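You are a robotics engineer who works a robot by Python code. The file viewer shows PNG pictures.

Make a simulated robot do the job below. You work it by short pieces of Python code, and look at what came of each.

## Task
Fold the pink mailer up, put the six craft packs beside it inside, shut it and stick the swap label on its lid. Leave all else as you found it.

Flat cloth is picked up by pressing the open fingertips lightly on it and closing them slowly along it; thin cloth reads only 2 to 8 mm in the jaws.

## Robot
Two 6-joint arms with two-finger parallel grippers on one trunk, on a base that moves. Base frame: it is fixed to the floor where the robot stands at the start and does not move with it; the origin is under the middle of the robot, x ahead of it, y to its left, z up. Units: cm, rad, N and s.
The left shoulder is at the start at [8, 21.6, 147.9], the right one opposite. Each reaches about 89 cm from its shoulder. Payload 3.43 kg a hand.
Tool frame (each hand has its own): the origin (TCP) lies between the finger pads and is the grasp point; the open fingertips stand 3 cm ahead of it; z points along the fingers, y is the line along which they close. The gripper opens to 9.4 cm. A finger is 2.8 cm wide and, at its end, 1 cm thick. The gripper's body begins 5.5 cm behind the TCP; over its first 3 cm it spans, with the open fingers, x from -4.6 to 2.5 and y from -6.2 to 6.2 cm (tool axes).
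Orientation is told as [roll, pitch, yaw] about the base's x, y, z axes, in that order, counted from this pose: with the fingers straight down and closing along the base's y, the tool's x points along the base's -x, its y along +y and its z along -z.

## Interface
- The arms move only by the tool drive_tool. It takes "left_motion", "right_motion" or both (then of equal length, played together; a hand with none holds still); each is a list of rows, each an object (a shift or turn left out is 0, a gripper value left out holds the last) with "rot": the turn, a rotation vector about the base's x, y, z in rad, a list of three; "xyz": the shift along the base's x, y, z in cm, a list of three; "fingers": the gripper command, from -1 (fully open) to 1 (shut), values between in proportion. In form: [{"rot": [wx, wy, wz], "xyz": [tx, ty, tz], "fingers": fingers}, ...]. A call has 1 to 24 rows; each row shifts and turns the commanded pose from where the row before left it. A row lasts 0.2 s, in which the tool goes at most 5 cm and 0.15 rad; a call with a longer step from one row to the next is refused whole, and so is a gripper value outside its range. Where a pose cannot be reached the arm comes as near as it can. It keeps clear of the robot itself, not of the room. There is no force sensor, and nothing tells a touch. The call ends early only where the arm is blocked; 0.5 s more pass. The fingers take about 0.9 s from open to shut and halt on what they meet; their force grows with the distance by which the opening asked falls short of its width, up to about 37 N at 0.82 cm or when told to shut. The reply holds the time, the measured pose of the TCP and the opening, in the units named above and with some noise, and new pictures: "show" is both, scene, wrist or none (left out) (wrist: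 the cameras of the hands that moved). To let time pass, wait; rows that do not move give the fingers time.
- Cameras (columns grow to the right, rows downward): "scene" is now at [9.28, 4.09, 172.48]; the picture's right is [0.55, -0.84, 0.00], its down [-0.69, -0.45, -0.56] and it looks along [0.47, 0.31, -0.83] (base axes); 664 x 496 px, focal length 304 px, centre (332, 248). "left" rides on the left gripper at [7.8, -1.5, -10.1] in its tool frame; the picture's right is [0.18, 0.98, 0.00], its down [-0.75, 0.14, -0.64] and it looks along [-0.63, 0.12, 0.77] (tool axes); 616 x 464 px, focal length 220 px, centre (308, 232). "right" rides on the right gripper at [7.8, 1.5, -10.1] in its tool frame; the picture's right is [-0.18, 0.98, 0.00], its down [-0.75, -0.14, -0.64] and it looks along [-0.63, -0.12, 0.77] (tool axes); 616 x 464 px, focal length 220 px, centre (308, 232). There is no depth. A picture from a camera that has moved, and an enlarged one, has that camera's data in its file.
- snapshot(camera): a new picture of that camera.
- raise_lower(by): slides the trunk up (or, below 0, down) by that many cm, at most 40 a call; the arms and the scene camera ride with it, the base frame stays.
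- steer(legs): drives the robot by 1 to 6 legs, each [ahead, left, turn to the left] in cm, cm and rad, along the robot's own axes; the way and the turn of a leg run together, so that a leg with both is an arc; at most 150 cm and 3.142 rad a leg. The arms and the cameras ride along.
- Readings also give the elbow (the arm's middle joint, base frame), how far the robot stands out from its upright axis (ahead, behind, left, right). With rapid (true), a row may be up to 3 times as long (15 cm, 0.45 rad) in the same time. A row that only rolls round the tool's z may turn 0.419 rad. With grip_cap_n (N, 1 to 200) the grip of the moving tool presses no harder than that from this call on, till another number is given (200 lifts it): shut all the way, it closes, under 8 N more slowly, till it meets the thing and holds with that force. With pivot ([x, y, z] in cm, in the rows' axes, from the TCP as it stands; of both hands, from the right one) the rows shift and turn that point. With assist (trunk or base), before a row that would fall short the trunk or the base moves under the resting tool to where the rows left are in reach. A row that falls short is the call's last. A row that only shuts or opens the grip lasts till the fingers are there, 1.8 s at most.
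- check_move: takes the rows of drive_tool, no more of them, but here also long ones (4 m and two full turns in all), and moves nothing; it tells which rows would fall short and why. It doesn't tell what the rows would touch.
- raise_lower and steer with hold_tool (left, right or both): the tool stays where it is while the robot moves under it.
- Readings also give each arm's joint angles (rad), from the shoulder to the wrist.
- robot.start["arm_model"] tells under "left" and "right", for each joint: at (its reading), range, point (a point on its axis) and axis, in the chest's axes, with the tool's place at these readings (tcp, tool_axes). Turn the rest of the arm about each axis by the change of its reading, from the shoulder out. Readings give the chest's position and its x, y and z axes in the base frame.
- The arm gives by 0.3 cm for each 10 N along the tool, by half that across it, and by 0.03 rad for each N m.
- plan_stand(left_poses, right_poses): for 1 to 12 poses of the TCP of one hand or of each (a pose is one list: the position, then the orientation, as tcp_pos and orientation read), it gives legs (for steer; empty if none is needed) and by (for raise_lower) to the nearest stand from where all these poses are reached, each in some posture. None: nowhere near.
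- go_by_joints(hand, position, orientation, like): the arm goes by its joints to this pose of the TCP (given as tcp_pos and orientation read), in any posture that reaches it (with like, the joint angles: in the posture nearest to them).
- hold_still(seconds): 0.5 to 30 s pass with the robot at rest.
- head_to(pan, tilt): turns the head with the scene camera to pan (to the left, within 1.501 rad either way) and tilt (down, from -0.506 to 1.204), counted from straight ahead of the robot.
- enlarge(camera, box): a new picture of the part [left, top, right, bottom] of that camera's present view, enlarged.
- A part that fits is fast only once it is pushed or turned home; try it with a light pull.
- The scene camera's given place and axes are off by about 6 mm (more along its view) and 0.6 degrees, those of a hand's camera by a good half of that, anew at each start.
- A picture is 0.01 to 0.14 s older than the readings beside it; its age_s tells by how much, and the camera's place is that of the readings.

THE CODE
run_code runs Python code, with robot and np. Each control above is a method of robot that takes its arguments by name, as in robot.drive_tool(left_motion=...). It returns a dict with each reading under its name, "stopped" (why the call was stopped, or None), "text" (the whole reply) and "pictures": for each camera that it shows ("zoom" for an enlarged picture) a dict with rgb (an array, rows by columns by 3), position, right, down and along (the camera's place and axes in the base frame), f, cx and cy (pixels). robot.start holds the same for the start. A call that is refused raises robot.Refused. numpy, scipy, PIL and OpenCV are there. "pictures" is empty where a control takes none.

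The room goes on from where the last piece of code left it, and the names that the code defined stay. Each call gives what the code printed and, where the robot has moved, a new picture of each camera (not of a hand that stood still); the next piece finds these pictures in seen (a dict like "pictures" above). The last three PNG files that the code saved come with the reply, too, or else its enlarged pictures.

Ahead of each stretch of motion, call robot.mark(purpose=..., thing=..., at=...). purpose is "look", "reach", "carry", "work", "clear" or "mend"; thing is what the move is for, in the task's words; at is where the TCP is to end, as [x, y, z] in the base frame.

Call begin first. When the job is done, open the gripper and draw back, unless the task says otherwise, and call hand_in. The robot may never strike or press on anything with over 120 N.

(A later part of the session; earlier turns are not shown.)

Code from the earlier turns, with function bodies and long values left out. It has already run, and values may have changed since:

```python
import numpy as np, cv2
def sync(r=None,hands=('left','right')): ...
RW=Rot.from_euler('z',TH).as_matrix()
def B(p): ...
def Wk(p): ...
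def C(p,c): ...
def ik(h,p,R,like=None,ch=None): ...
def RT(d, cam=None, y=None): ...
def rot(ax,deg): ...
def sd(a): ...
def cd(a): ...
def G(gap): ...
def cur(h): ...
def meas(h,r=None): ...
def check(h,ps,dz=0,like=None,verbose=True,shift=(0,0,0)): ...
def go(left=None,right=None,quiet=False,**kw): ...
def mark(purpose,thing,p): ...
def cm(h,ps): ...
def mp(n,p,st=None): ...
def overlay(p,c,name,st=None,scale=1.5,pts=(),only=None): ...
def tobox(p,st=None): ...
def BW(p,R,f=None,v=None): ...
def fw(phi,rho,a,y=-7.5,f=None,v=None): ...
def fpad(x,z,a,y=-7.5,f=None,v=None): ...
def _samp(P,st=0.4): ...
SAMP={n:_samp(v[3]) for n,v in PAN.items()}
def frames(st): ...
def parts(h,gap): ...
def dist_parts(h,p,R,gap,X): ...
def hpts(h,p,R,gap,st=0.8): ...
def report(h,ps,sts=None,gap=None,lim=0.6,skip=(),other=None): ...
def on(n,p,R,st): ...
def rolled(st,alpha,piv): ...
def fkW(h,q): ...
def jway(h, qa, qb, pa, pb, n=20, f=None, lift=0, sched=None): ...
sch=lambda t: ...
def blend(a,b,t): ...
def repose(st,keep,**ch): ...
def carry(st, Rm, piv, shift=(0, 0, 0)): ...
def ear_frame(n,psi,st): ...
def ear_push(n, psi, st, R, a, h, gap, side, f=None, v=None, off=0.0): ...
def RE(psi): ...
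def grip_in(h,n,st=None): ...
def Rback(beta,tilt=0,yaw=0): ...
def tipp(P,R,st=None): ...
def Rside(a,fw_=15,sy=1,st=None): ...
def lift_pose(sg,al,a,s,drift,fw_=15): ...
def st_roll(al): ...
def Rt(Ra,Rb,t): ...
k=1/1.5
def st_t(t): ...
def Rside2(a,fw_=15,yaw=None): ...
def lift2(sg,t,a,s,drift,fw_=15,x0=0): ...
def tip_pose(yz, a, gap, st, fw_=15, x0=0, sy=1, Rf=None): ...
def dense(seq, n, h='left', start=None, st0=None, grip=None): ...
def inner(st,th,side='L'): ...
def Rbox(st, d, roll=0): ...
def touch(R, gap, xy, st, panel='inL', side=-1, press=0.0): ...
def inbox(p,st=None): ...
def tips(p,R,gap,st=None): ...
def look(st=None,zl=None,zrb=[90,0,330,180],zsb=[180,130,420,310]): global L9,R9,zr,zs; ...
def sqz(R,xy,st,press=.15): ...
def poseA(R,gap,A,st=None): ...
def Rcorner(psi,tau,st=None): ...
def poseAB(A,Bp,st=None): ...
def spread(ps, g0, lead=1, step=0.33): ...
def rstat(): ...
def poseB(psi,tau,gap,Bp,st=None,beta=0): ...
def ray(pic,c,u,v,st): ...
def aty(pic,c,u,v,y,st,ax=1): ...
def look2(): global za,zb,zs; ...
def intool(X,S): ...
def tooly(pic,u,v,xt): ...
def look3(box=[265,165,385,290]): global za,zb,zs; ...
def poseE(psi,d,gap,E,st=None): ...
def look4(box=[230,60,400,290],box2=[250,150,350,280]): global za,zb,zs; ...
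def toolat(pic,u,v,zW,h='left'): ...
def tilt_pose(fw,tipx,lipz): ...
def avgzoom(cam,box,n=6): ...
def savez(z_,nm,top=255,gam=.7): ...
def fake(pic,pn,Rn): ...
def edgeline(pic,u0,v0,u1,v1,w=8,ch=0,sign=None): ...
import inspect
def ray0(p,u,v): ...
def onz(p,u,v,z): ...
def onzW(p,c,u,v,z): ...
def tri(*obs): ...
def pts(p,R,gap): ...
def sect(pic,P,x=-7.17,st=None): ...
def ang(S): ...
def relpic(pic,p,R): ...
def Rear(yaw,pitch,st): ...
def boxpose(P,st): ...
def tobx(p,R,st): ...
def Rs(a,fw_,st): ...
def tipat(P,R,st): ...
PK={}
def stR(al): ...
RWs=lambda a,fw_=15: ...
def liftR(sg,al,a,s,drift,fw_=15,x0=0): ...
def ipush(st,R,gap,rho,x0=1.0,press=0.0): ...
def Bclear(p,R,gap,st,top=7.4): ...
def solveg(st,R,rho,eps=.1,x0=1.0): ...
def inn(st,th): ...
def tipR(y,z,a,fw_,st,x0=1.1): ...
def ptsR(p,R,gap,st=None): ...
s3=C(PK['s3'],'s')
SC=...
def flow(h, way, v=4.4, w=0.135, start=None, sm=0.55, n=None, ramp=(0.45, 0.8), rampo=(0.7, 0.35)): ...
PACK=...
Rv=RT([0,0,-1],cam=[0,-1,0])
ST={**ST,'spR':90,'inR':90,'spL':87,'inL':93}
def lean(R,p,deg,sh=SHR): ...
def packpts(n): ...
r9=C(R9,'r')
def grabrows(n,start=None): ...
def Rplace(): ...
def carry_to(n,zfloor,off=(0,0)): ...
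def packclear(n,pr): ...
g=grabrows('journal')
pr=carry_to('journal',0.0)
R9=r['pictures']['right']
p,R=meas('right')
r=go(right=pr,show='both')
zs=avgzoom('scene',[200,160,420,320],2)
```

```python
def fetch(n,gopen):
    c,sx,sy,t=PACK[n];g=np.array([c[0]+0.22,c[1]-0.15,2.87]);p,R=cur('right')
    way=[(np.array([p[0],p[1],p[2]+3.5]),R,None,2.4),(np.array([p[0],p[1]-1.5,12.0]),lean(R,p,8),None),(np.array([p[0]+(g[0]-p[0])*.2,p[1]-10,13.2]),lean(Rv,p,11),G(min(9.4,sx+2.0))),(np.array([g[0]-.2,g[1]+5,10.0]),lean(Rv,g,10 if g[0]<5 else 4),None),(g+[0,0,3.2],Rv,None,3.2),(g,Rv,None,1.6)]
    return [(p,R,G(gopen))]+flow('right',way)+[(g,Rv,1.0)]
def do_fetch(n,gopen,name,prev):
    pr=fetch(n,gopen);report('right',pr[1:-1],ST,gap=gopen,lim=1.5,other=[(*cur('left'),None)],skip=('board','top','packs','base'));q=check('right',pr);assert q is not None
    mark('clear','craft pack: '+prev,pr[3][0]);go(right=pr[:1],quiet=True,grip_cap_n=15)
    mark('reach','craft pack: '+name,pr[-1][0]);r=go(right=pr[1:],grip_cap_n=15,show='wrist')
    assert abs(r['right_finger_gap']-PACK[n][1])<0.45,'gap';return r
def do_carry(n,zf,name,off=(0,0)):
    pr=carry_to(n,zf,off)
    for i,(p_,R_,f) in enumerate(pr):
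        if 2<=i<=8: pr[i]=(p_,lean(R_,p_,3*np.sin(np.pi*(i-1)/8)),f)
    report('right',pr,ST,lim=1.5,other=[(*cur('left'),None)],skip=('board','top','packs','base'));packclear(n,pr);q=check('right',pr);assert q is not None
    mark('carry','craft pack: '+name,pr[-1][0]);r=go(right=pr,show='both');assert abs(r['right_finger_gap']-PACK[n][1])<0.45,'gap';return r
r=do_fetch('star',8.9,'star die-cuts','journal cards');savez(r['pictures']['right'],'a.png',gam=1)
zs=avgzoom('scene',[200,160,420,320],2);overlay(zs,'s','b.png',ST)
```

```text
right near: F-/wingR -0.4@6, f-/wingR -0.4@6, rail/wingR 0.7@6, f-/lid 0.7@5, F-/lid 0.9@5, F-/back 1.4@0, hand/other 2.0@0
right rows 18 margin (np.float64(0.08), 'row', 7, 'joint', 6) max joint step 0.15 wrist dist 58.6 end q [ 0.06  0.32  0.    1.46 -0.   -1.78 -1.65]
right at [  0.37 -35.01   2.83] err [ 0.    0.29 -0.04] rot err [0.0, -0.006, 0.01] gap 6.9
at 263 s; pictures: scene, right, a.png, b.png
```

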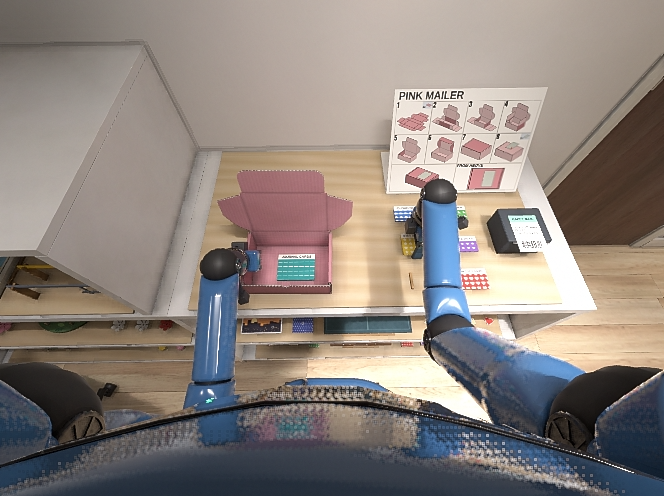

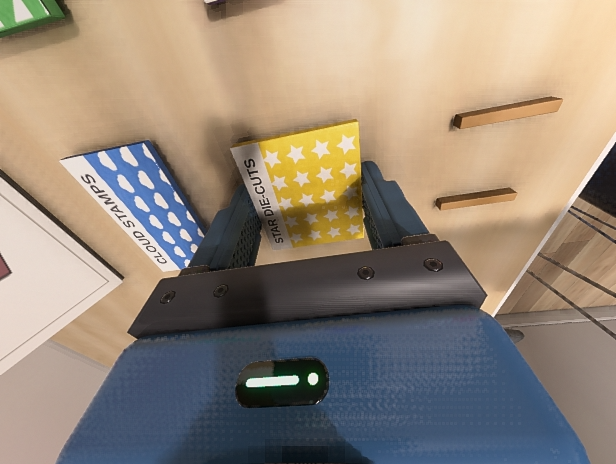

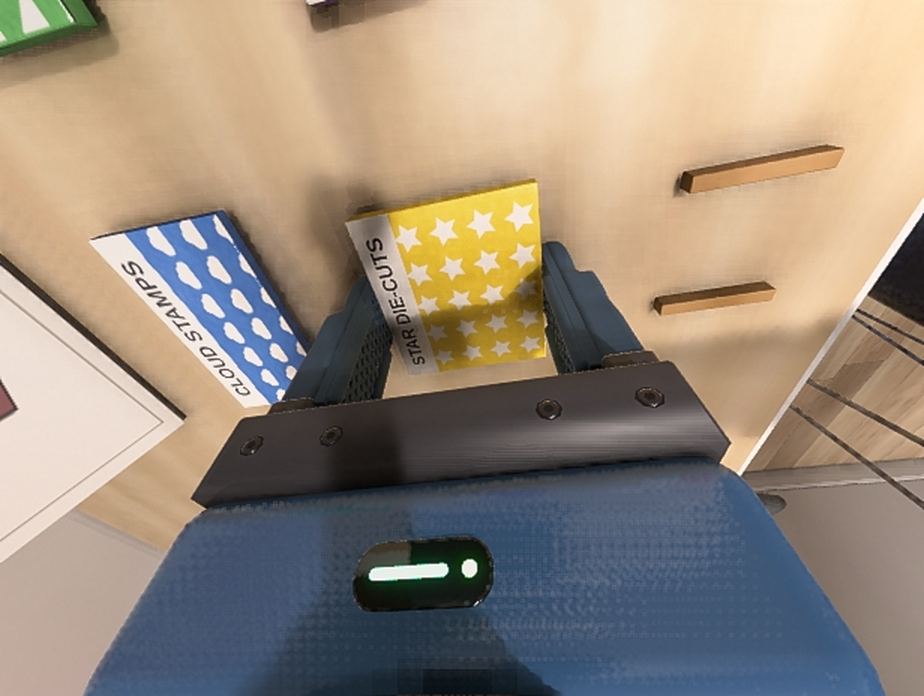

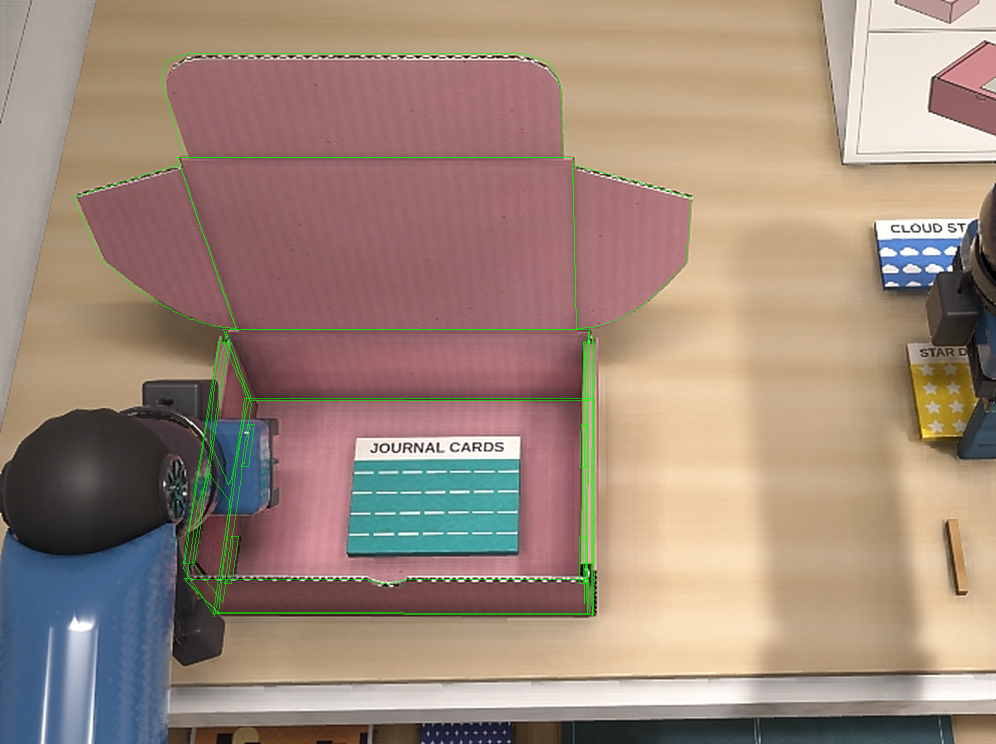

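```python
src=inspect.getsource(report)+"\n    return {k:v[0] for k,v in best.items()}\n";exec(src)
def safe(d,lim=0.8,skip=('board','top','packs','base')):
    bad={k_:v for k_,v in d.items() if v<lim and k_[1] not in skip};assert not bad,bad
def carry_to(n,zfloor,off=(0,0)):
    p,R=cur('right');c=mp('base',[0.3+off[0],-1.8+off[1],0],ST);Rp=rot([0,0,1],ST['yaw'])@Rv;xw=min(c[0]-0.6,p[0]*.5+c[0]*.5)
    way=[(p+[0,0.3,3.2],R,None,2.2),(np.array([xw+max(0,p[0]-xw)*.2,-24,12.3]),lean(Rv,[xw,-24],12),None),(np.array([c[0]-.6,c[1]-8.5,13.8]),lean(Rp,c,10),None),(np.array([c[0]-.2,c[1]-.3,12.4]),lean(Rp,c,7),None,3.5),(np.array([c[0],c[1],zfloor+6.2]),Rp,None,3.0),(np.array([c[0],c[1],zfloor+2.95]),Rp,None,2.0)]
    return flow('right',way)
def fetch(n,gopen):
    c,sx,sy,t=PACK[n];g=np.array([c[0]+0.17,c[1]-0.25,2.87]);p,R=cur('right');xw=min(p[0]-0.8,(p[0]+g[0])/2)
    way=[(np.array([p[0],p[1],p[2]+3.2]),R,None,2.4),(np.array([p[0]-.4,p[1]-1.5,12.2]),lean(R,p,8),None),(np.array([xw,-20,13.0]),lean(Rv,[xw,-20],13),G(min(9.4,sx+2.0))),(np.array([g[0]-.2*(g[0]-xw),g[1]+4,9.5]),lean(Rv,g,10 if g[0]<5 else 4),None),(g+[0,0,3.2],Rv,None,3.2),(g,Rv,None,1.6)]
    return [(p,R,G(gopen))]+flow('right',way)+[(g,Rv,1.0)]
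def do_fetch(n,gopen,name,prev):
    pr=fetch(n,gopen);safe(report('right',pr[1:-1],ST,gap=gopen,lim=1.5,other=[(*cur('left'),None)],skip=('board','top','packs','base')));q=check('right',pr);assert q is not None
    mark('clear','craft pack: '+prev,pr[3][0]);go(right=pr[:1],quiet=True,grip_cap_n=15)
    mark('reach','craft pack: '+name,pr[-1][0]);r=go(right=pr[1:],grip_cap_n=15,show='wrist')
    assert abs(r['right_finger_gap']-PACK[n][1])<0.45,'gap';return r
def do_carry(n,zf,name,off=(0,0)):
    pr=carry_to(n,zf,off)
    safe(report('right',pr,ST,lim=1.5,other=[(*cur('left'),None)],skip=('board','top','packs','base')));packclear(n,pr);q=check('right',pr);assert q is not None
    mark('carry','craft pack: '+name,pr[-1][0]);r=go(right=pr,show='both');assert abs(r['right_finger_gap']-PACK[n][1])<0.45,'gap';return r
r=do_carry('star',0.72,'star die-cuts');savez(r['pictures']['right'],'a.png',gam=1)
```

```text
right near: hand/other 2.0@14
pack to box 2.5 @ 9 to left hand 2.9
right rows 16 margin (np.float64(0.03), 'row', 7, 'joint', 6) max joint step 0.15 wrist dist 58.2 end q [-0.68  0.42  0.    1.33  0.   -1.75 -0.9 ]
right at [-6.19 -0.75  3.77] err [0.13 0.18 0.1 ] rot err [-0.0, -0.002, 0.003] gap 6.85
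at 267 s; pictures: scene, right, a.png
```

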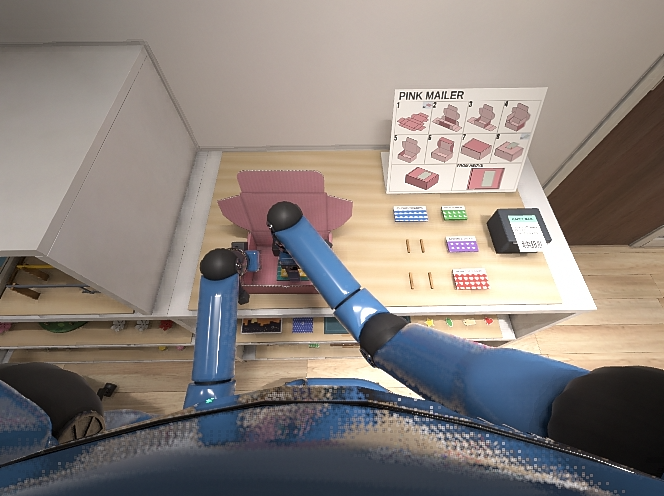

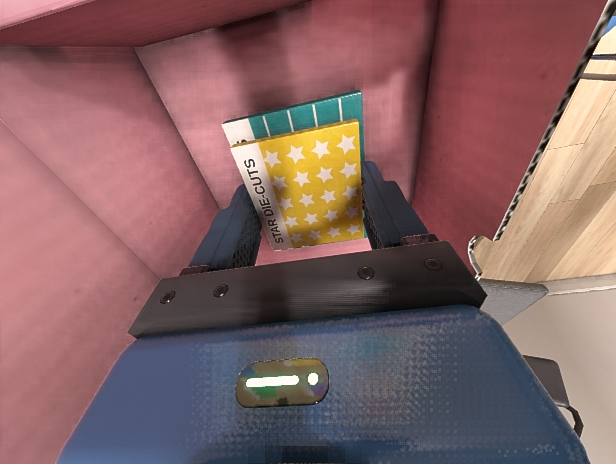

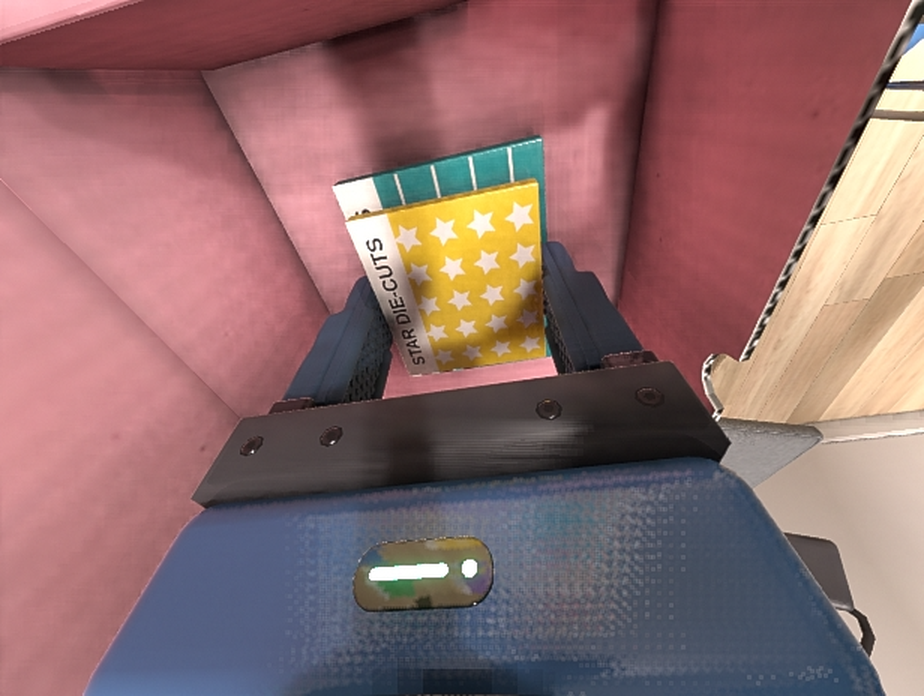

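```python
r=do_fetch('heart',8.0,'heart stickers','star die-cuts');savez(r['pictures']['right'],'a.png',gam=1)
r=do_carry('heart',1.27,'heart stickers');savez(r['pictures']['right'],'b.png',gam=1)
```

```text
right near: f+/spR 1.5@4, f+/outR 1.5@4, hand/other 2.0@0
right rows 20 margin (np.float64(0.05), 'row', 6, 'joint', 6) max joint step 0.17 wrist dist 58.2 end q [ 0.43  0.12  0.    1.73 -0.   -1.85 -2.03]
right at [-10.73 -48.66   2.98] err [-0.03  0.21  0.11] rot err [-0.002, -0.008, 0.01] gap 5.95
right near: hand/other 2.0@16
pack to box 2.8 @ 11 to left hand 2.6
right rows 18 margin (np.float64(0.03), 'row', 10, 'joint', 6) max joint step 0.13 wrist dist 57.9 end q [-0.68  0.42  0.    1.34 -0.   -1.76 -0.9 ]
right at [-6.16 -0.74  4.64] err [0.16 0.18 0.42] rot err [-0.001, 0.0, 0.009] gap 5.95
at 277 s; pictures: scene, right, a.png, b.png
```

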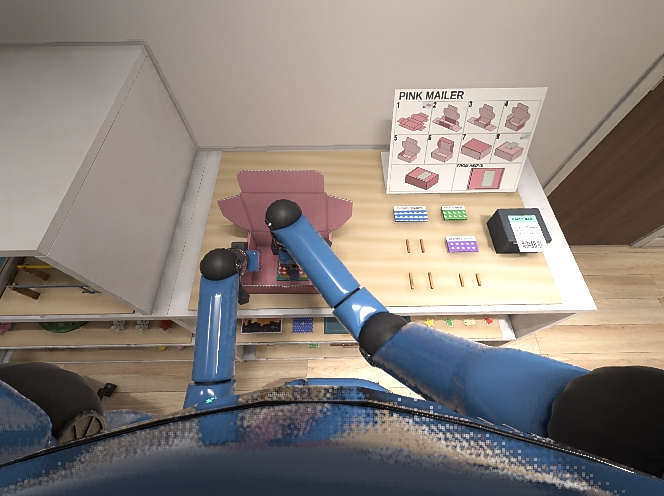

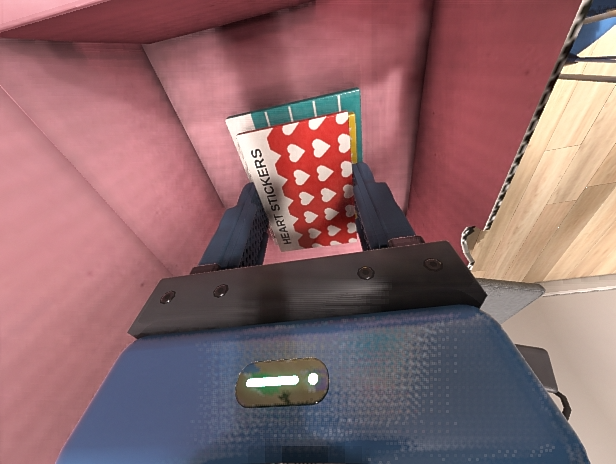

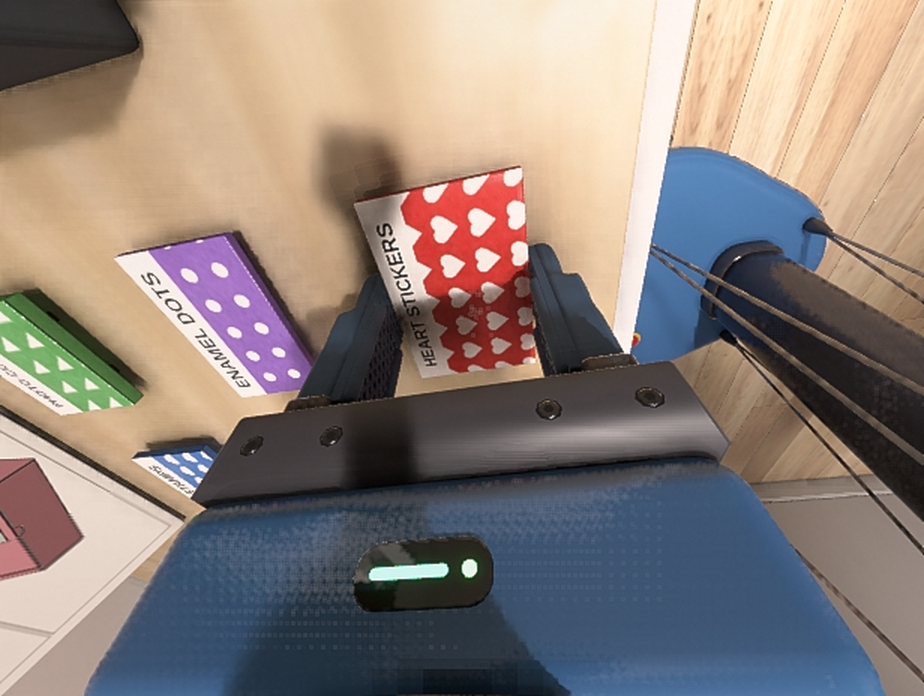

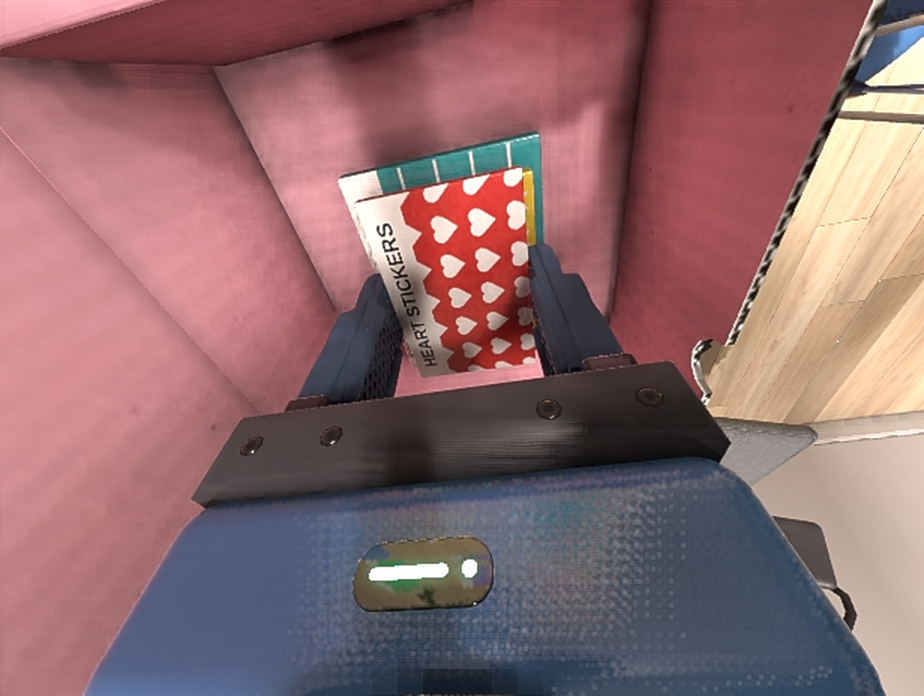

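```python
def do_fetch(n,gopen,name,prev,up=0.0):
    pr=fetch(n,gopen);safe(report('right',pr[1:-1],ST,gap=gopen,lim=1.5,other=[(*cur('left'),None)],skip=('board','top','packs','base')));q=check('right',pr);assert q is not None
    p,R,f=pr[0];rel=[(p+[0,0,up],R,f),(p+[0,0,up],R,None)] if up else [pr[0]]
    mark('clear','craft pack: '+prev,pr[3][0]);go(right=rel,quiet=True,grip_cap_n=15)
    mark('reach','craft pack: '+name,pr[-1][0]);r=go(right=pr[1:],grip_cap_n=15,show='wrist')
    assert abs(r['right_finger_gap']-PACK[n][1])<0.45,'gap';return r
r=do_fetch('cloud',6.9,'cloud stamps','heart stickers',up=0.4);savez(r['pictures']['right'],'a.png',gam=1)
zs=avgzoom('scene',[200,160,420,320],2);overlay(zs,'s','c.png',ST)
r=do_carry('cloud',2.2,'cloud stamps');savez(r['pictures']['right'],'b.png',gam=1)
```

```text
right near: nothing
right rows 19 margin (np.float64(0.06), 'row', 6, 'joint', 6) max joint step 0.18 wrist dist 65.1 end q [ 0.05  0.69  0.    0.84 -0.   -1.53 -1.64]
right at [ 11.35 -35.18   2.98] err [0.05 0.23 0.11] rot err [0.002, -0.003, 0.01] gap 5.36
right near: hand/other 2.0@16
pack to box 2.4 @ 11 to left hand 2.0
right rows 17 margin (np.float64(0.03), 'row', 9, 'joint', 6) max joint step 0.24 wrist dist 64.6 end q [-0.68  0.42  0.    1.37 -0.   -1.79 -0.9 ]
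right at [-6.27 -0.7   5.22] err [0.04 0.22 0.07] rot err [-0.0, -0.006, 0.008] gap 5.36
at 287 s; pictures: scene, right, a.png, c.png, b.png
```

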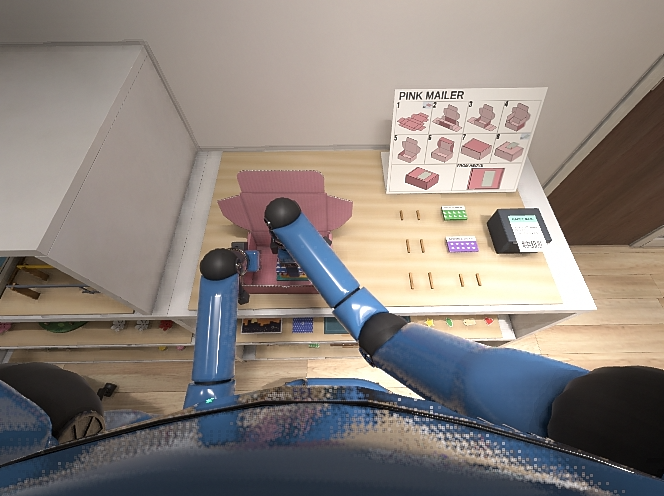

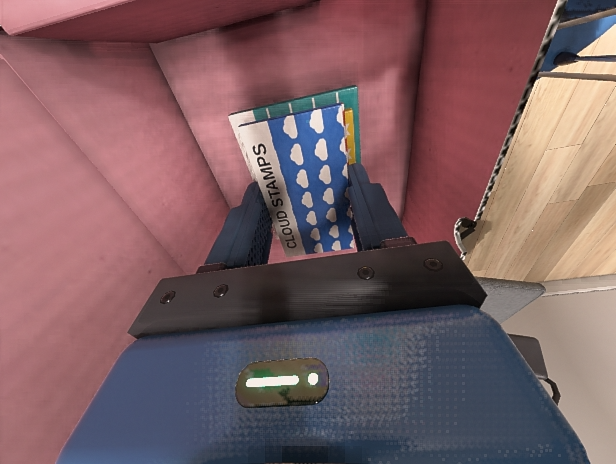

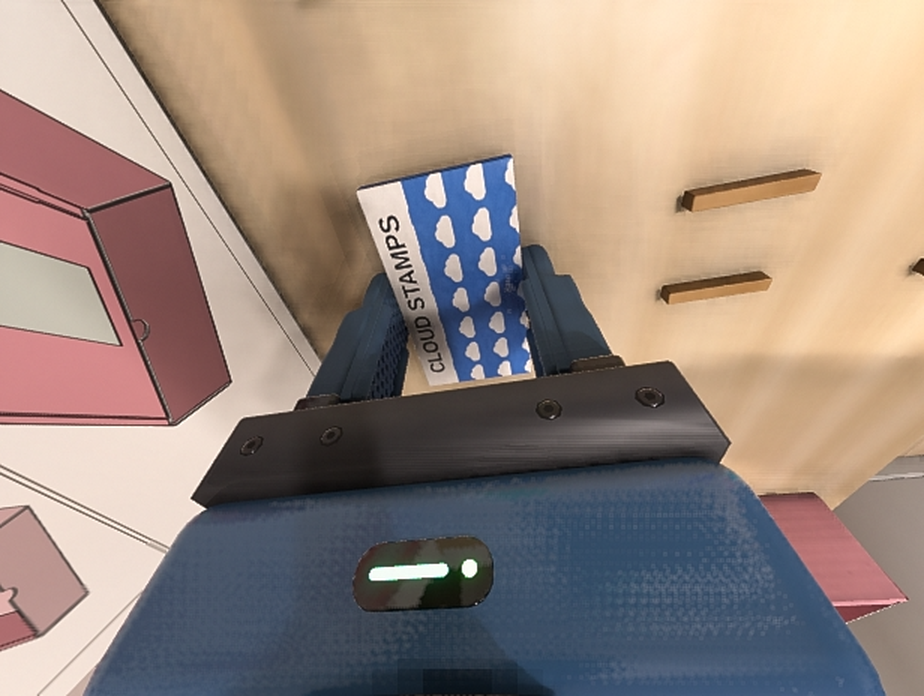

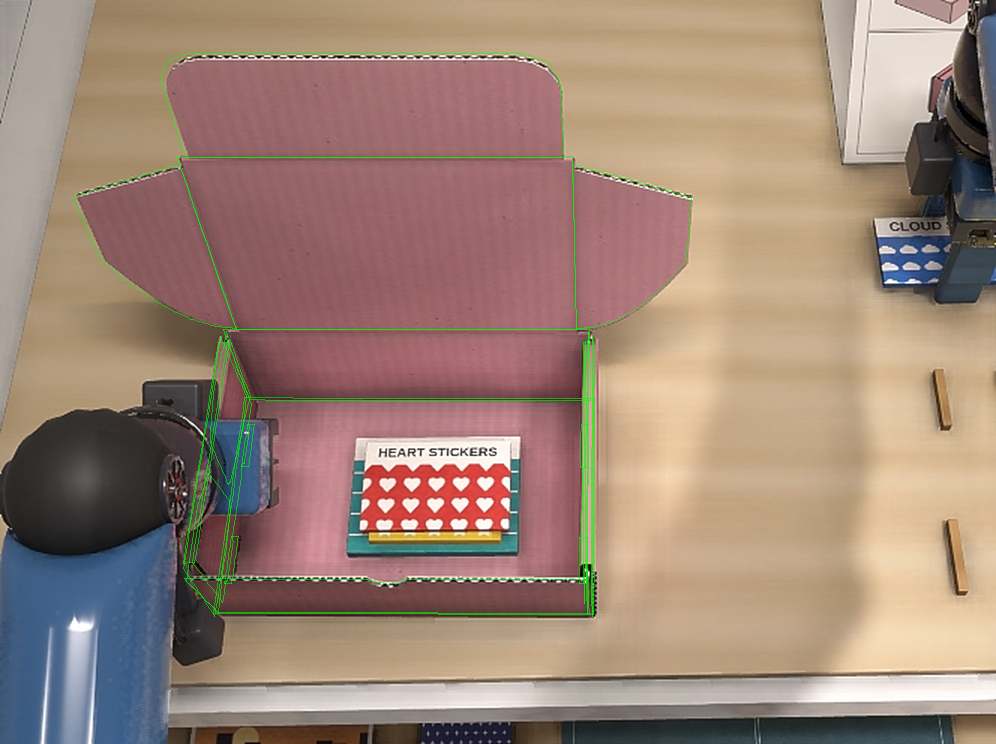

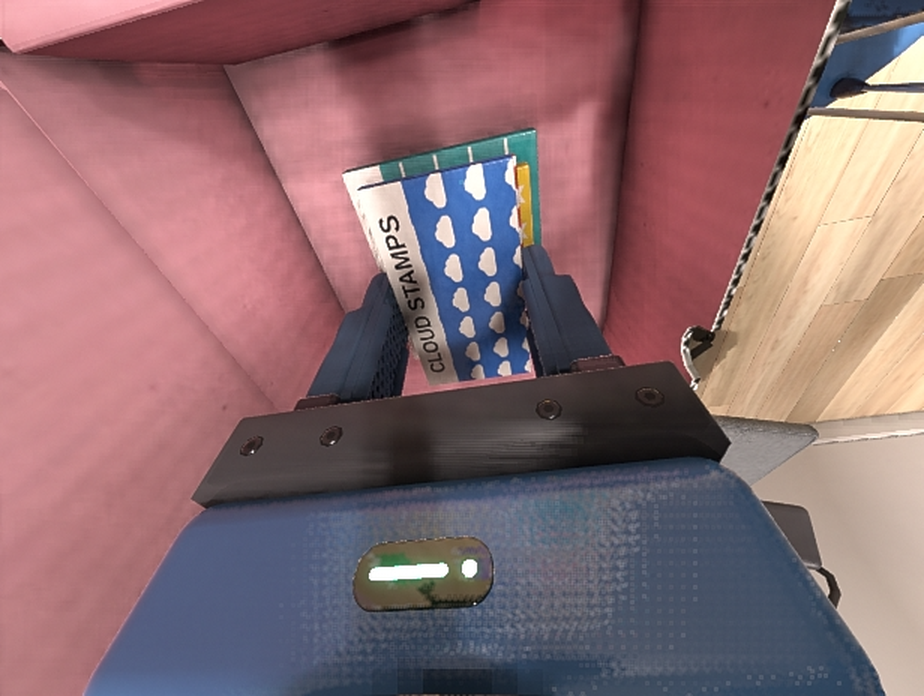

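```python
r=do_fetch('enamel',6.4,'enamel dots','cloud stamps');savez(r['pictures']['right'],'a.png',gam=1)
PK['r6']=r['pictures']['right']
r=do_carry('enamel',2.72,'enamel dots');savez(r['pictures']['right'],'b.png',gam=1)
pr=fetch('photo',6.0);report('right',pr[1:-1],ST,gap=6.0,lim=3.0,skip=('board','top','packs','base'));check('right',pr);print(cm('right',pr))
```

```text
right near: nothing
right rows 20 margin (np.float64(0.06), 'row', 5, 'joint', 6) max joint step 0.17 wrist dist 58.2 end q [ 0.34  0.4   0.    1.33  0.   -1.73 -1.93]
right at [  0.3  -48.71   3.01] err [-0.02  0.17  0.14] rot err [0.002, 0.001, 0.002] gap 4.91
right near: hand/other 2.0@17
pack to box 2.6 @ 12 to left hand 2.6
right rows 18 margin (np.float64(0.03), 'row', 10, 'joint', 6) max joint step 0.13 wrist dist 57.6 end q [-0.68  0.43  0.    1.38 -0.   -1.81 -0.9 ]
right at [-6.43 -0.75  5.62] err [-0.12  0.18 -0.05] rot err [-0.001, -0.002, 0.008] gap 4.91
right near: f+/spR 1.6@4, f+/outR 1.6@4, f+/inR 1.7@4, f+/fearR 1.8@4, rail/lid 2.3@0, rail/card 2.4@18, f-/spR 2.9@4, f-/outR 2.9@4, f-/inR 2.9@4
right rows 21 margin (np.float64(0.06), 'row', 5, 'joint', 6) max joint step 0.23 wrist dist 67.3 end q [ 0.27  0.83  0.    0.58  0.   -1.41 -1.87]
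every row is in reach
at 297 s; pictures: scene, right, a.png, b.png
```

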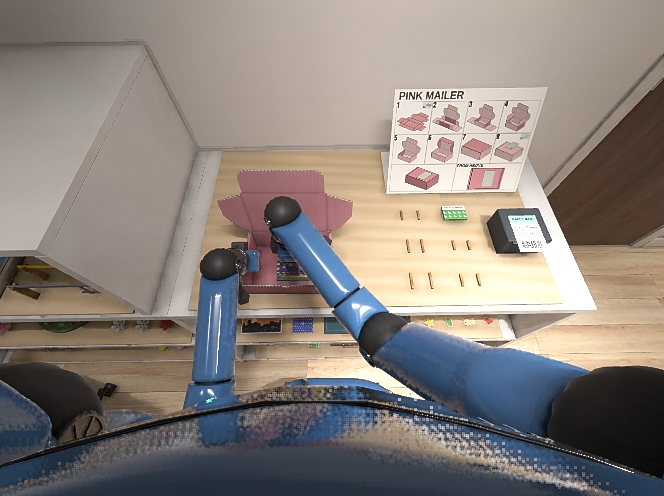

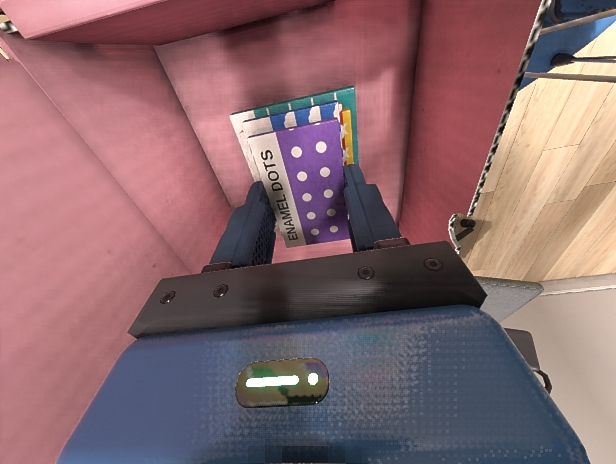

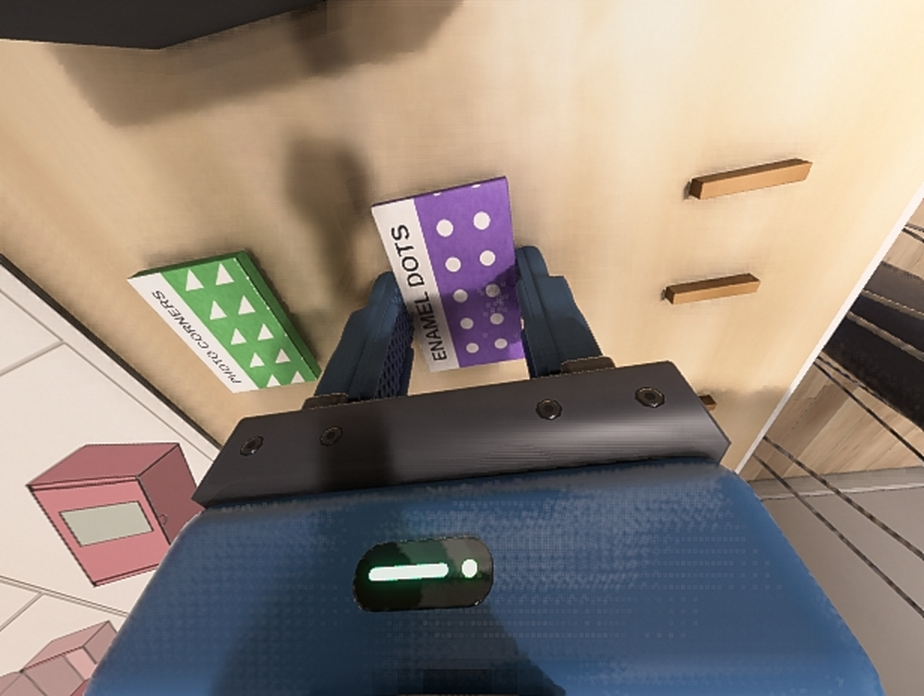

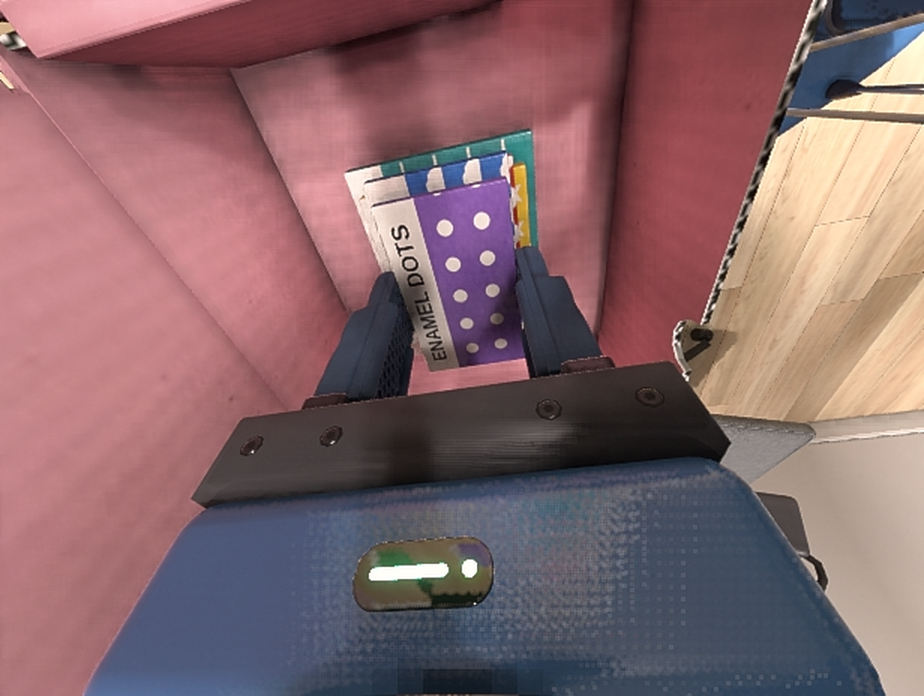

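```python
r=do_fetch('photo',6.0,'photo corners','enamel dots');savez(r['pictures']['right'],'a.png',gam=1)
PK['r7']=r['pictures']['right']
r=do_carry('photo',3.17,'photo corners');savez(r['pictures']['right'],'b.png',gam=1)
IC=avgzoom('scene',[388,84,552,198],8);savez(IC,'c.png',gam=1)
```

```text
right near: nothing
right rows 21 margin (np.float64(0.06), 'row', 5, 'joint', 6) max joint step 0.23 wrist dist 67.3 end q [ 0.27  0.83  0.    0.58  0.   -1.41 -1.87]
right at [ 11.22 -48.81   2.86] err [-0.13  0.1  -0.01] rot err [-0.003, -0.002, 0.008] gap 4.86
right near: hand/other 2.0@18
pack to box 2.8 @ 13 to left hand 3.3
right rows 19 margin (np.float64(0.04), 'row', 12, 'joint', 6) max joint step 0.23 wrist dist 66.9 end q [-0.68  0.43  0.    1.39  0.   -1.82 -0.9 ]
right at [-6.35 -0.82  6.25] err [-0.04  0.1   0.13] rot err [-0.002, -0.001, 0.002] gap 4.86
at 308 s; pictures: scene, right, a.png, b.png, c.png
```

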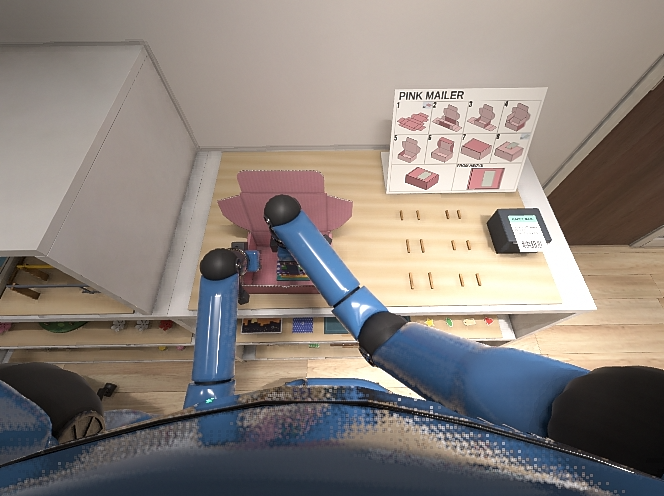

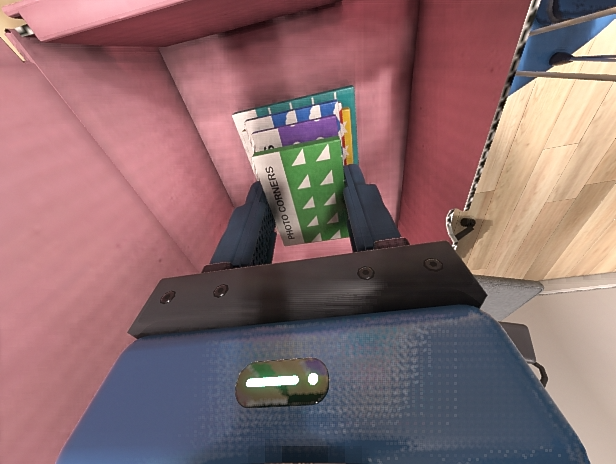

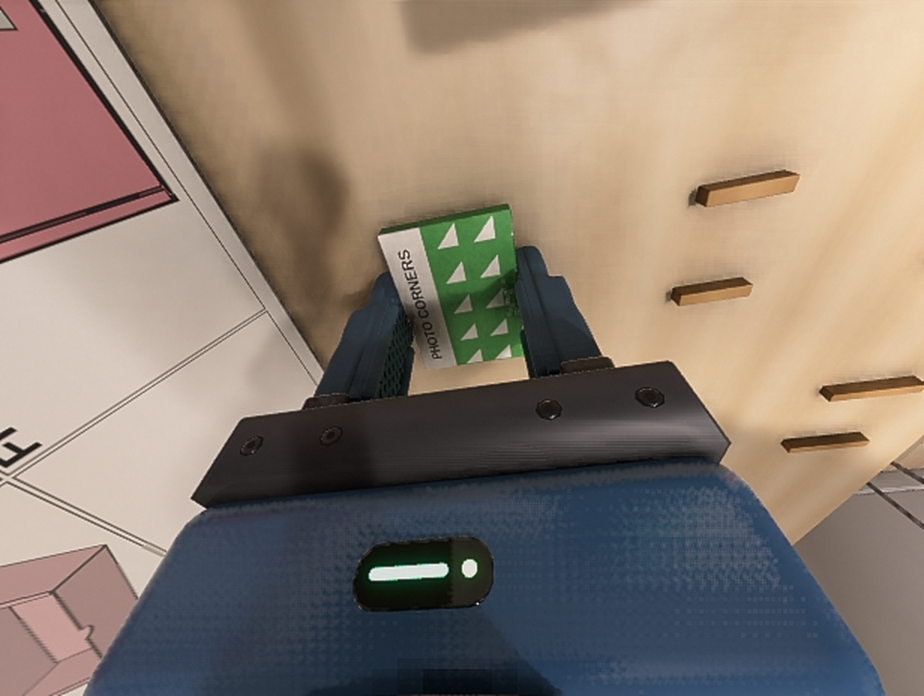

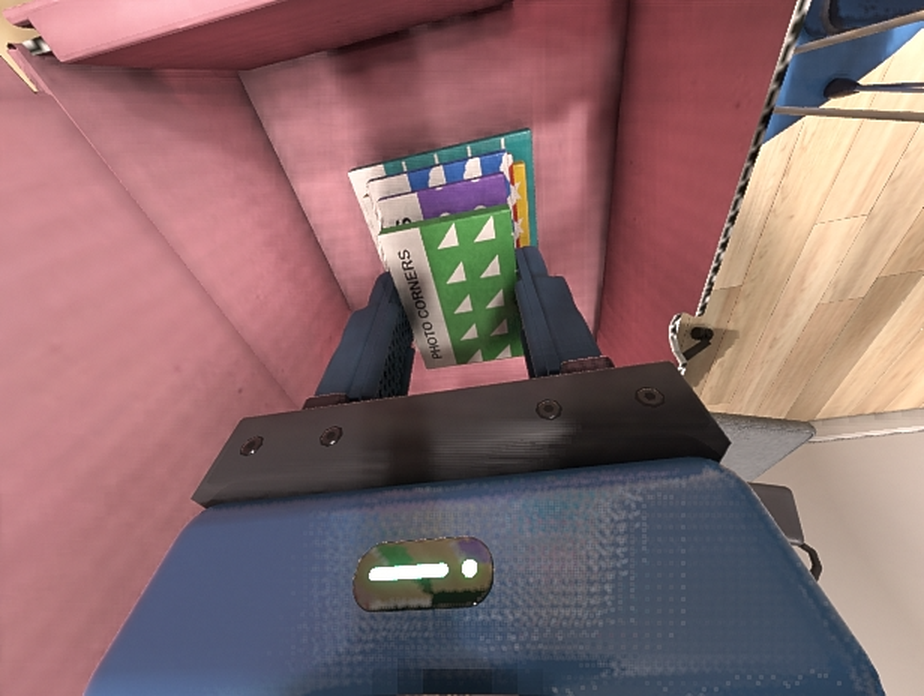

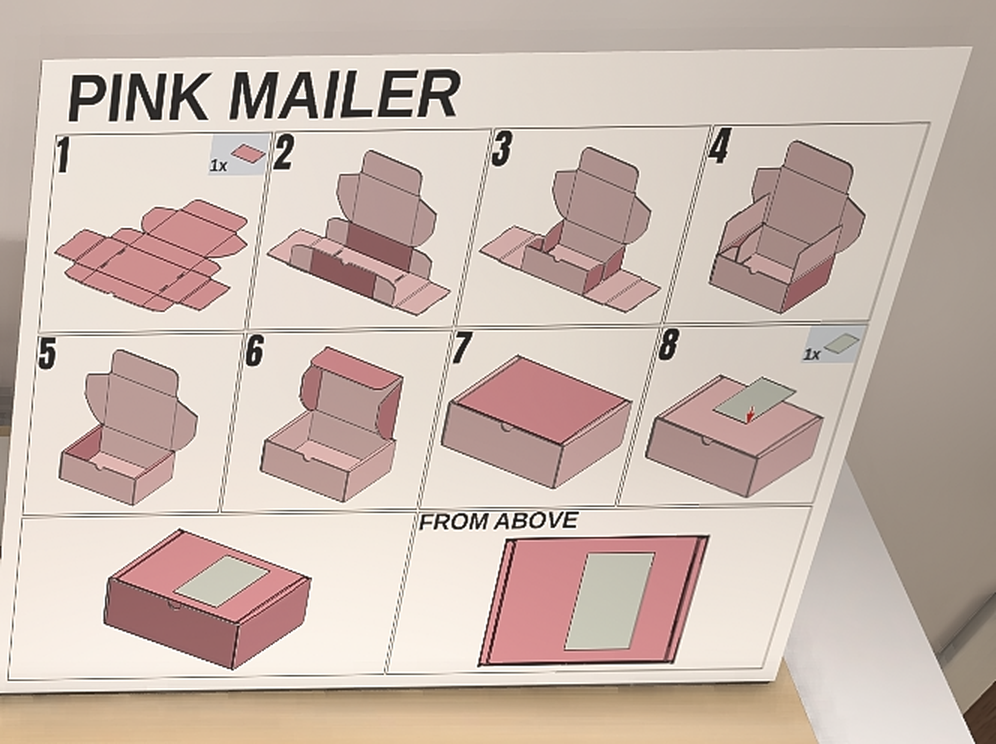

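```python
ST.update(back=84.3,lid=-0.5,front=84.5,flap=0,wingL=0,wingR=0)
SB={**ST,'y':-7.5,'yaw':0.0,'x':-6.0}
def flap_pose(st,phi,cam=1,tilt=0,rho=4.2,depth=2.2):
    s={**st,'flap':phi};d=np.array([-sd(tilt),cd(tilt),0]);R=RT(d,cam=[cam,0,0]);tip=np.array([29.15+rho,-9.8+depth,-0.1])
    return (*on('flap',tip-3*d,R,s),None),s
def wing_pose(h,st,om,gam=45,depth=2.2,back=0):
    sy=1 if h=='left' else -1;n='wingL' if h=='left' else 'wingR';s={**st,n:om}
    d=np.array([-sd(gam),-sy*cd(gam),0]);R=RT(d,cam=[1,0,0]);tip=np.array([26.2,sy*16.6,-0.1])+d*(depth-back)
    return (*on(n,tip-3*d,R,s),None)
for cam,tilt,like in((1,0,[0,.3,0,1.3,1.5,-1.5,1.3]),(1,25,[0,.3,0,1.3,1.2,-1.5,1.3]),(-1,0,[0,.3,0,1.3,1.5,-1.5,-1.8]),(-1,25,[0,.3,0,1.3,1.2,-1.5,-1.8])):
    ps_=[flap_pose(SB,a,cam,tilt)[0] for a in range(0,101,10)];print(cam,tilt,'start q',ik('right',B(ps_[0][0]),RW@ps_[0][1],like));check('right',ps_,like=like)
for gam in(40,50):
  for h,like in(('right',[0,.3,0,1.3,1.0,-1.5,1.3]),('left',[0,.3,0,1.3,-1.0,-1.5,-1.3])):
    sts=[{**SB,'wingL':a,'wingR':a,'flap':40} for a in range(0,97,12)]+[{**SB,'wingL':96,'wingR':96,'flap':40,'back':min(90.5,84.3+l),'lid':max(0,l-6.2)} for l in range(6,52,5)]
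    ps_=[wing_pose(h,s,s['wingL'],gam) for s in sts];print(gam,h,'start q',ik(h,B(ps_[0][0]),RW@ps_[0][1],like));check(h,ps_,like=like);report(h,ps_,sts,gap=.25,lim=2.0)
    q=np.array(like)
    for i,(p_,R_,f) in enumerate(ps_):
        q=ik(h,B(p_),RW@R_,q)
        if i%3==0 or i==len(ps_)-1: print('   ',i,q,p_-20.5*R_[:,2])
```

```text
1 0 start q [ 0.12  0.44  0.    1.34  1.6  -1.71  1.89]
right rows 11 margin (np.float64(0.28), 'row', 7, 'joint', 6) max joint step 0.2 wrist dist 58.0 end q [ 0.13  0.3   0.    1.42  1.59 -1.73  0.08]
1 25 start q [ 0.07  0.53  0.    1.51  1.23 -1.89  2.07]
right rows 11 margin (np.float64(0.12), 'row', 0, 'joint', 6) max joint step 0.26 wrist dist 54.7 end q [ 0.12  0.01  0.    1.76  1.54 -1.28  0.15]
-1 0 start q [ 0.12  0.44  0.    1.34  1.6  -1.71 -1.25]
right rows 11 margin (np.float64(-0.06), 'row', 10, 'joint', 7) max joint step 0.2 wrist dist 58.0 end q [ 0.13  0.3   0.    1.42  1.59 -1.73 -3.06]
-1 25 start q [ 0.07  0.53  0.    1.51  1.23 -1.89 -1.07]
right rows 11 margin (np.float64(0.01), 'row', 10, 'joint', 7) max joint step 0.26 wrist dist 54.7 end q [ 0.12  0.01  0.    1.76  1.54 -1.28 -2.99]
40 right start q [ 0.15  0.51  0.    1.44  0.96 -2.01  1.85]
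right rows 19 margin (np.float64(-0.09), 'row', 6, 'joint', 7) max joint step 6.01 wrist dist 56.1 end q [-0.88 -0.36  0.    1.74 -1.81 -0.98 -1.2 ]
right near: f-/wingR 0.1@9, f+/wingR 0.1@17, F-/wingR 0.3@18, F+/wingR 0.3@3, F+/outR 1.9@18, F+/inR 1.9@18, F+/spR 1.9@18, F+/front 1.9@18
    0 [ 0.15  0.51  0.    1.44  0.96 -2.01  1.85] [  4.84 -40.42  32.16]
    3 [ 0.1   0.17  0.    2.    0.73 -1.71  2.4 ] [ -8.38 -36.09  33.6 ]
    6 [-0.24 -0.02  0.    2.26  0.09 -1.48  3.09] [-16.56 -24.78  34.48]
    9 [-0.6  -0.07  0.    2.24 -0.51 -1.43 -2.59] [-21.28 -15.41  32.22]
    12 [-0.72 -0.27  0.    2.2  -0.81 -1.1  -2.27] [-26.99 -15.41  25.51]
    15 [-0.83 -0.37  0.    2.02 -1.29 -0.92 -1.75] [-30.75 -15.41  17.56]
    18 [-0.88 -0.36  0.    1.74 -1.81 -0.98 -1.2 ] [-32.31 -15.41   8.91]
40 left start q [ 0.29  0.51  0.    1.44 -2.17  2.08 -1.35]
left rows 19 margin (np.float64(-0.2), 'row', 7, 'joint', 5) max joint step 6.01 wrist dist 56.1 end q [-0.7  -0.47  0.    1.81  1.24  0.86  2.04]
left near: f-/wingL 0.1@5, f+/wingL 0.1@3, F-/wingL 0.3@18, F+/wingL 0.3@3, F-/outL 1.9@18, F-/inL 1.9@18, F-/spL 1.9@18, F-/front 1.9@18
    0 [ 0.29  0.51  0.    1.44 -2.17  2.08 -1.35] [ 4.84 25.42 32.16]
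    3 [ 0.27  0.16  0.    2.01 -2.35  1.79 -0.82] [-8.38 21.09 33.6 ]
    6 [-0.04 -0.06  0.    2.31 -2.95  1.5  -0.17] [-16.56   9.78  34.48]
    9 [-0.42 -0.16  0.    2.32  2.72  1.38  0.45] [-21.28   0.41  32.22]
    12 [-0.54 -0.38  0.    2.28  2.43  0.99  0.78] [-26.99   0.41  25.51]
    15 [-0.64 -0.49  0.    2.09  1.86  0.78  1.39] [-30.75   0.41  17.56]
    18 [-0.7  -0.47  0.    1.81  1.24  0.86  2.04] [-32.31   0.41   8.91]
50 right start q [ 0.1   0.53  0.    1.49  0.79 -2.07  1.86]
right rows 19 margin (np.float64(-0.1), 'row', 6, 'joint', 7) max joint step 6.05 wrist dist 55.0 end q [-0.88 -0.39  0.    1.88 -1.53 -0.92 -1.46]
right near: f+/wingR 0.1@7, f-/wingR 0.1@6, F+/wingR 0.3@18, F-/wingR 0.3@1, f+/inR 1.9@18, f+/spR 1.9@18
    0 [ 0.1   0.53  0.    1.49  0.79 -2.07  1.86] [  5.13 -37.79  34.77]
    3 [ 0.04  0.24  0.    1.99  0.6  -1.86  2.45] [ -6.57 -33.97  36.04]
    6 [-0.25  0.1   0.    2.21  0.08 -1.72  3.1 ] [-13.79 -23.96  36.82]
    9 [-0.54  0.02  0.    2.23 -0.39 -1.65 -2.67] [-18.69 -15.69  34.86]
    12 [-0.67 -0.21  0.    2.25 -0.61 -1.28 -2.44] [-25.17 -15.69  28.73]
    15 [-0.79 -0.36  0.    2.13 -1.   -0.99 -2.02] [-29.82 -15.69  21.14]
    18 [-0.88 -0.39  0.    1.88 -1.53 -0.92 -1.46] [-32.34 -15.69  12.61]
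50 left start q [ 0.24  0.52  0.    1.5  -2.34  2.13 -1.34]
left rows 19 margin (np.float64(-0.22), 'row', 7, 'joint', 5) max joint step 6.07 wrist dist 54.8 end q [-0.69 -0.5   0.    1.95  1.56  0.78  1.74]
left near: f-/wingL 0.1@5, f+/wingL 0.1@1, F-/wingL 0.3@18, F+/wingL 0.3@1, f-/inL 1.9@18, f-/spL 1.9@18, f-/outL 2.0@18
    0 [ 0.24  0.52  0.    1.5  -2.34  2.13 -1.34] [ 5.13 22.79 34.77]
    3 [ 0.21  0.23  0.    2.   -2.5   1.92 -0.77] [-6.57 18.97 36.04]
    6 [-0.06  0.05  0.    2.27 -2.99  1.74 -0.14] [-13.79   8.96  36.82]
    9 [-0.37 -0.05  0.    2.32  2.83  1.62  0.38] [-18.69   0.69  34.86]
    12 [-0.48 -0.31  0.    2.33  2.63  1.2   0.6 ] [-25.17   0.69  28.73]
    15 [-0.6  -0.47  0.    2.2   2.21  0.85  1.06] [-29.82   0.69  21.14]
    18 [-0.69 -0.5   0.    1.95  1.56  0.78  1.74] [-32.34   0.69  12.61]
at 308 s; pictures: none, as the robot has not moved
```

```python
p,R=cur('right');pl0=meas('left')
mark('clear','craft pack: photo corners',p+[0,0,7.5])
go(right=[(p,R,G(6.0))],grip_cap_n=15,quiet=True)
r=robot.raise_lower(by=7.5,hold_tool='left');last=r;print(r['stopped']);sync()
print(meas('left')[0]-pl0[0],meas('right')[0]-p,r['left_finger_gap'],r['trunk travel left (down, up)'] if 'trunk travel left (down, up)' in r else '')
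SHR=np.array([-45.5,-31,61.5])
zs=avgzoom('scene',[200,140,420,300]);overlay(zs,'s','a.png',ST)
R9=robot.snapshot(camera='right')['pictures']['right'];overlay(R9,'r','b.png',ST)
```

```text
None
[-0.   -0.01  0.  ] [-0.09  0.2   7.48] 1.32 [-75.6, 8.4]
at 311 s; pictures: scene, right, a.png, b.png
```

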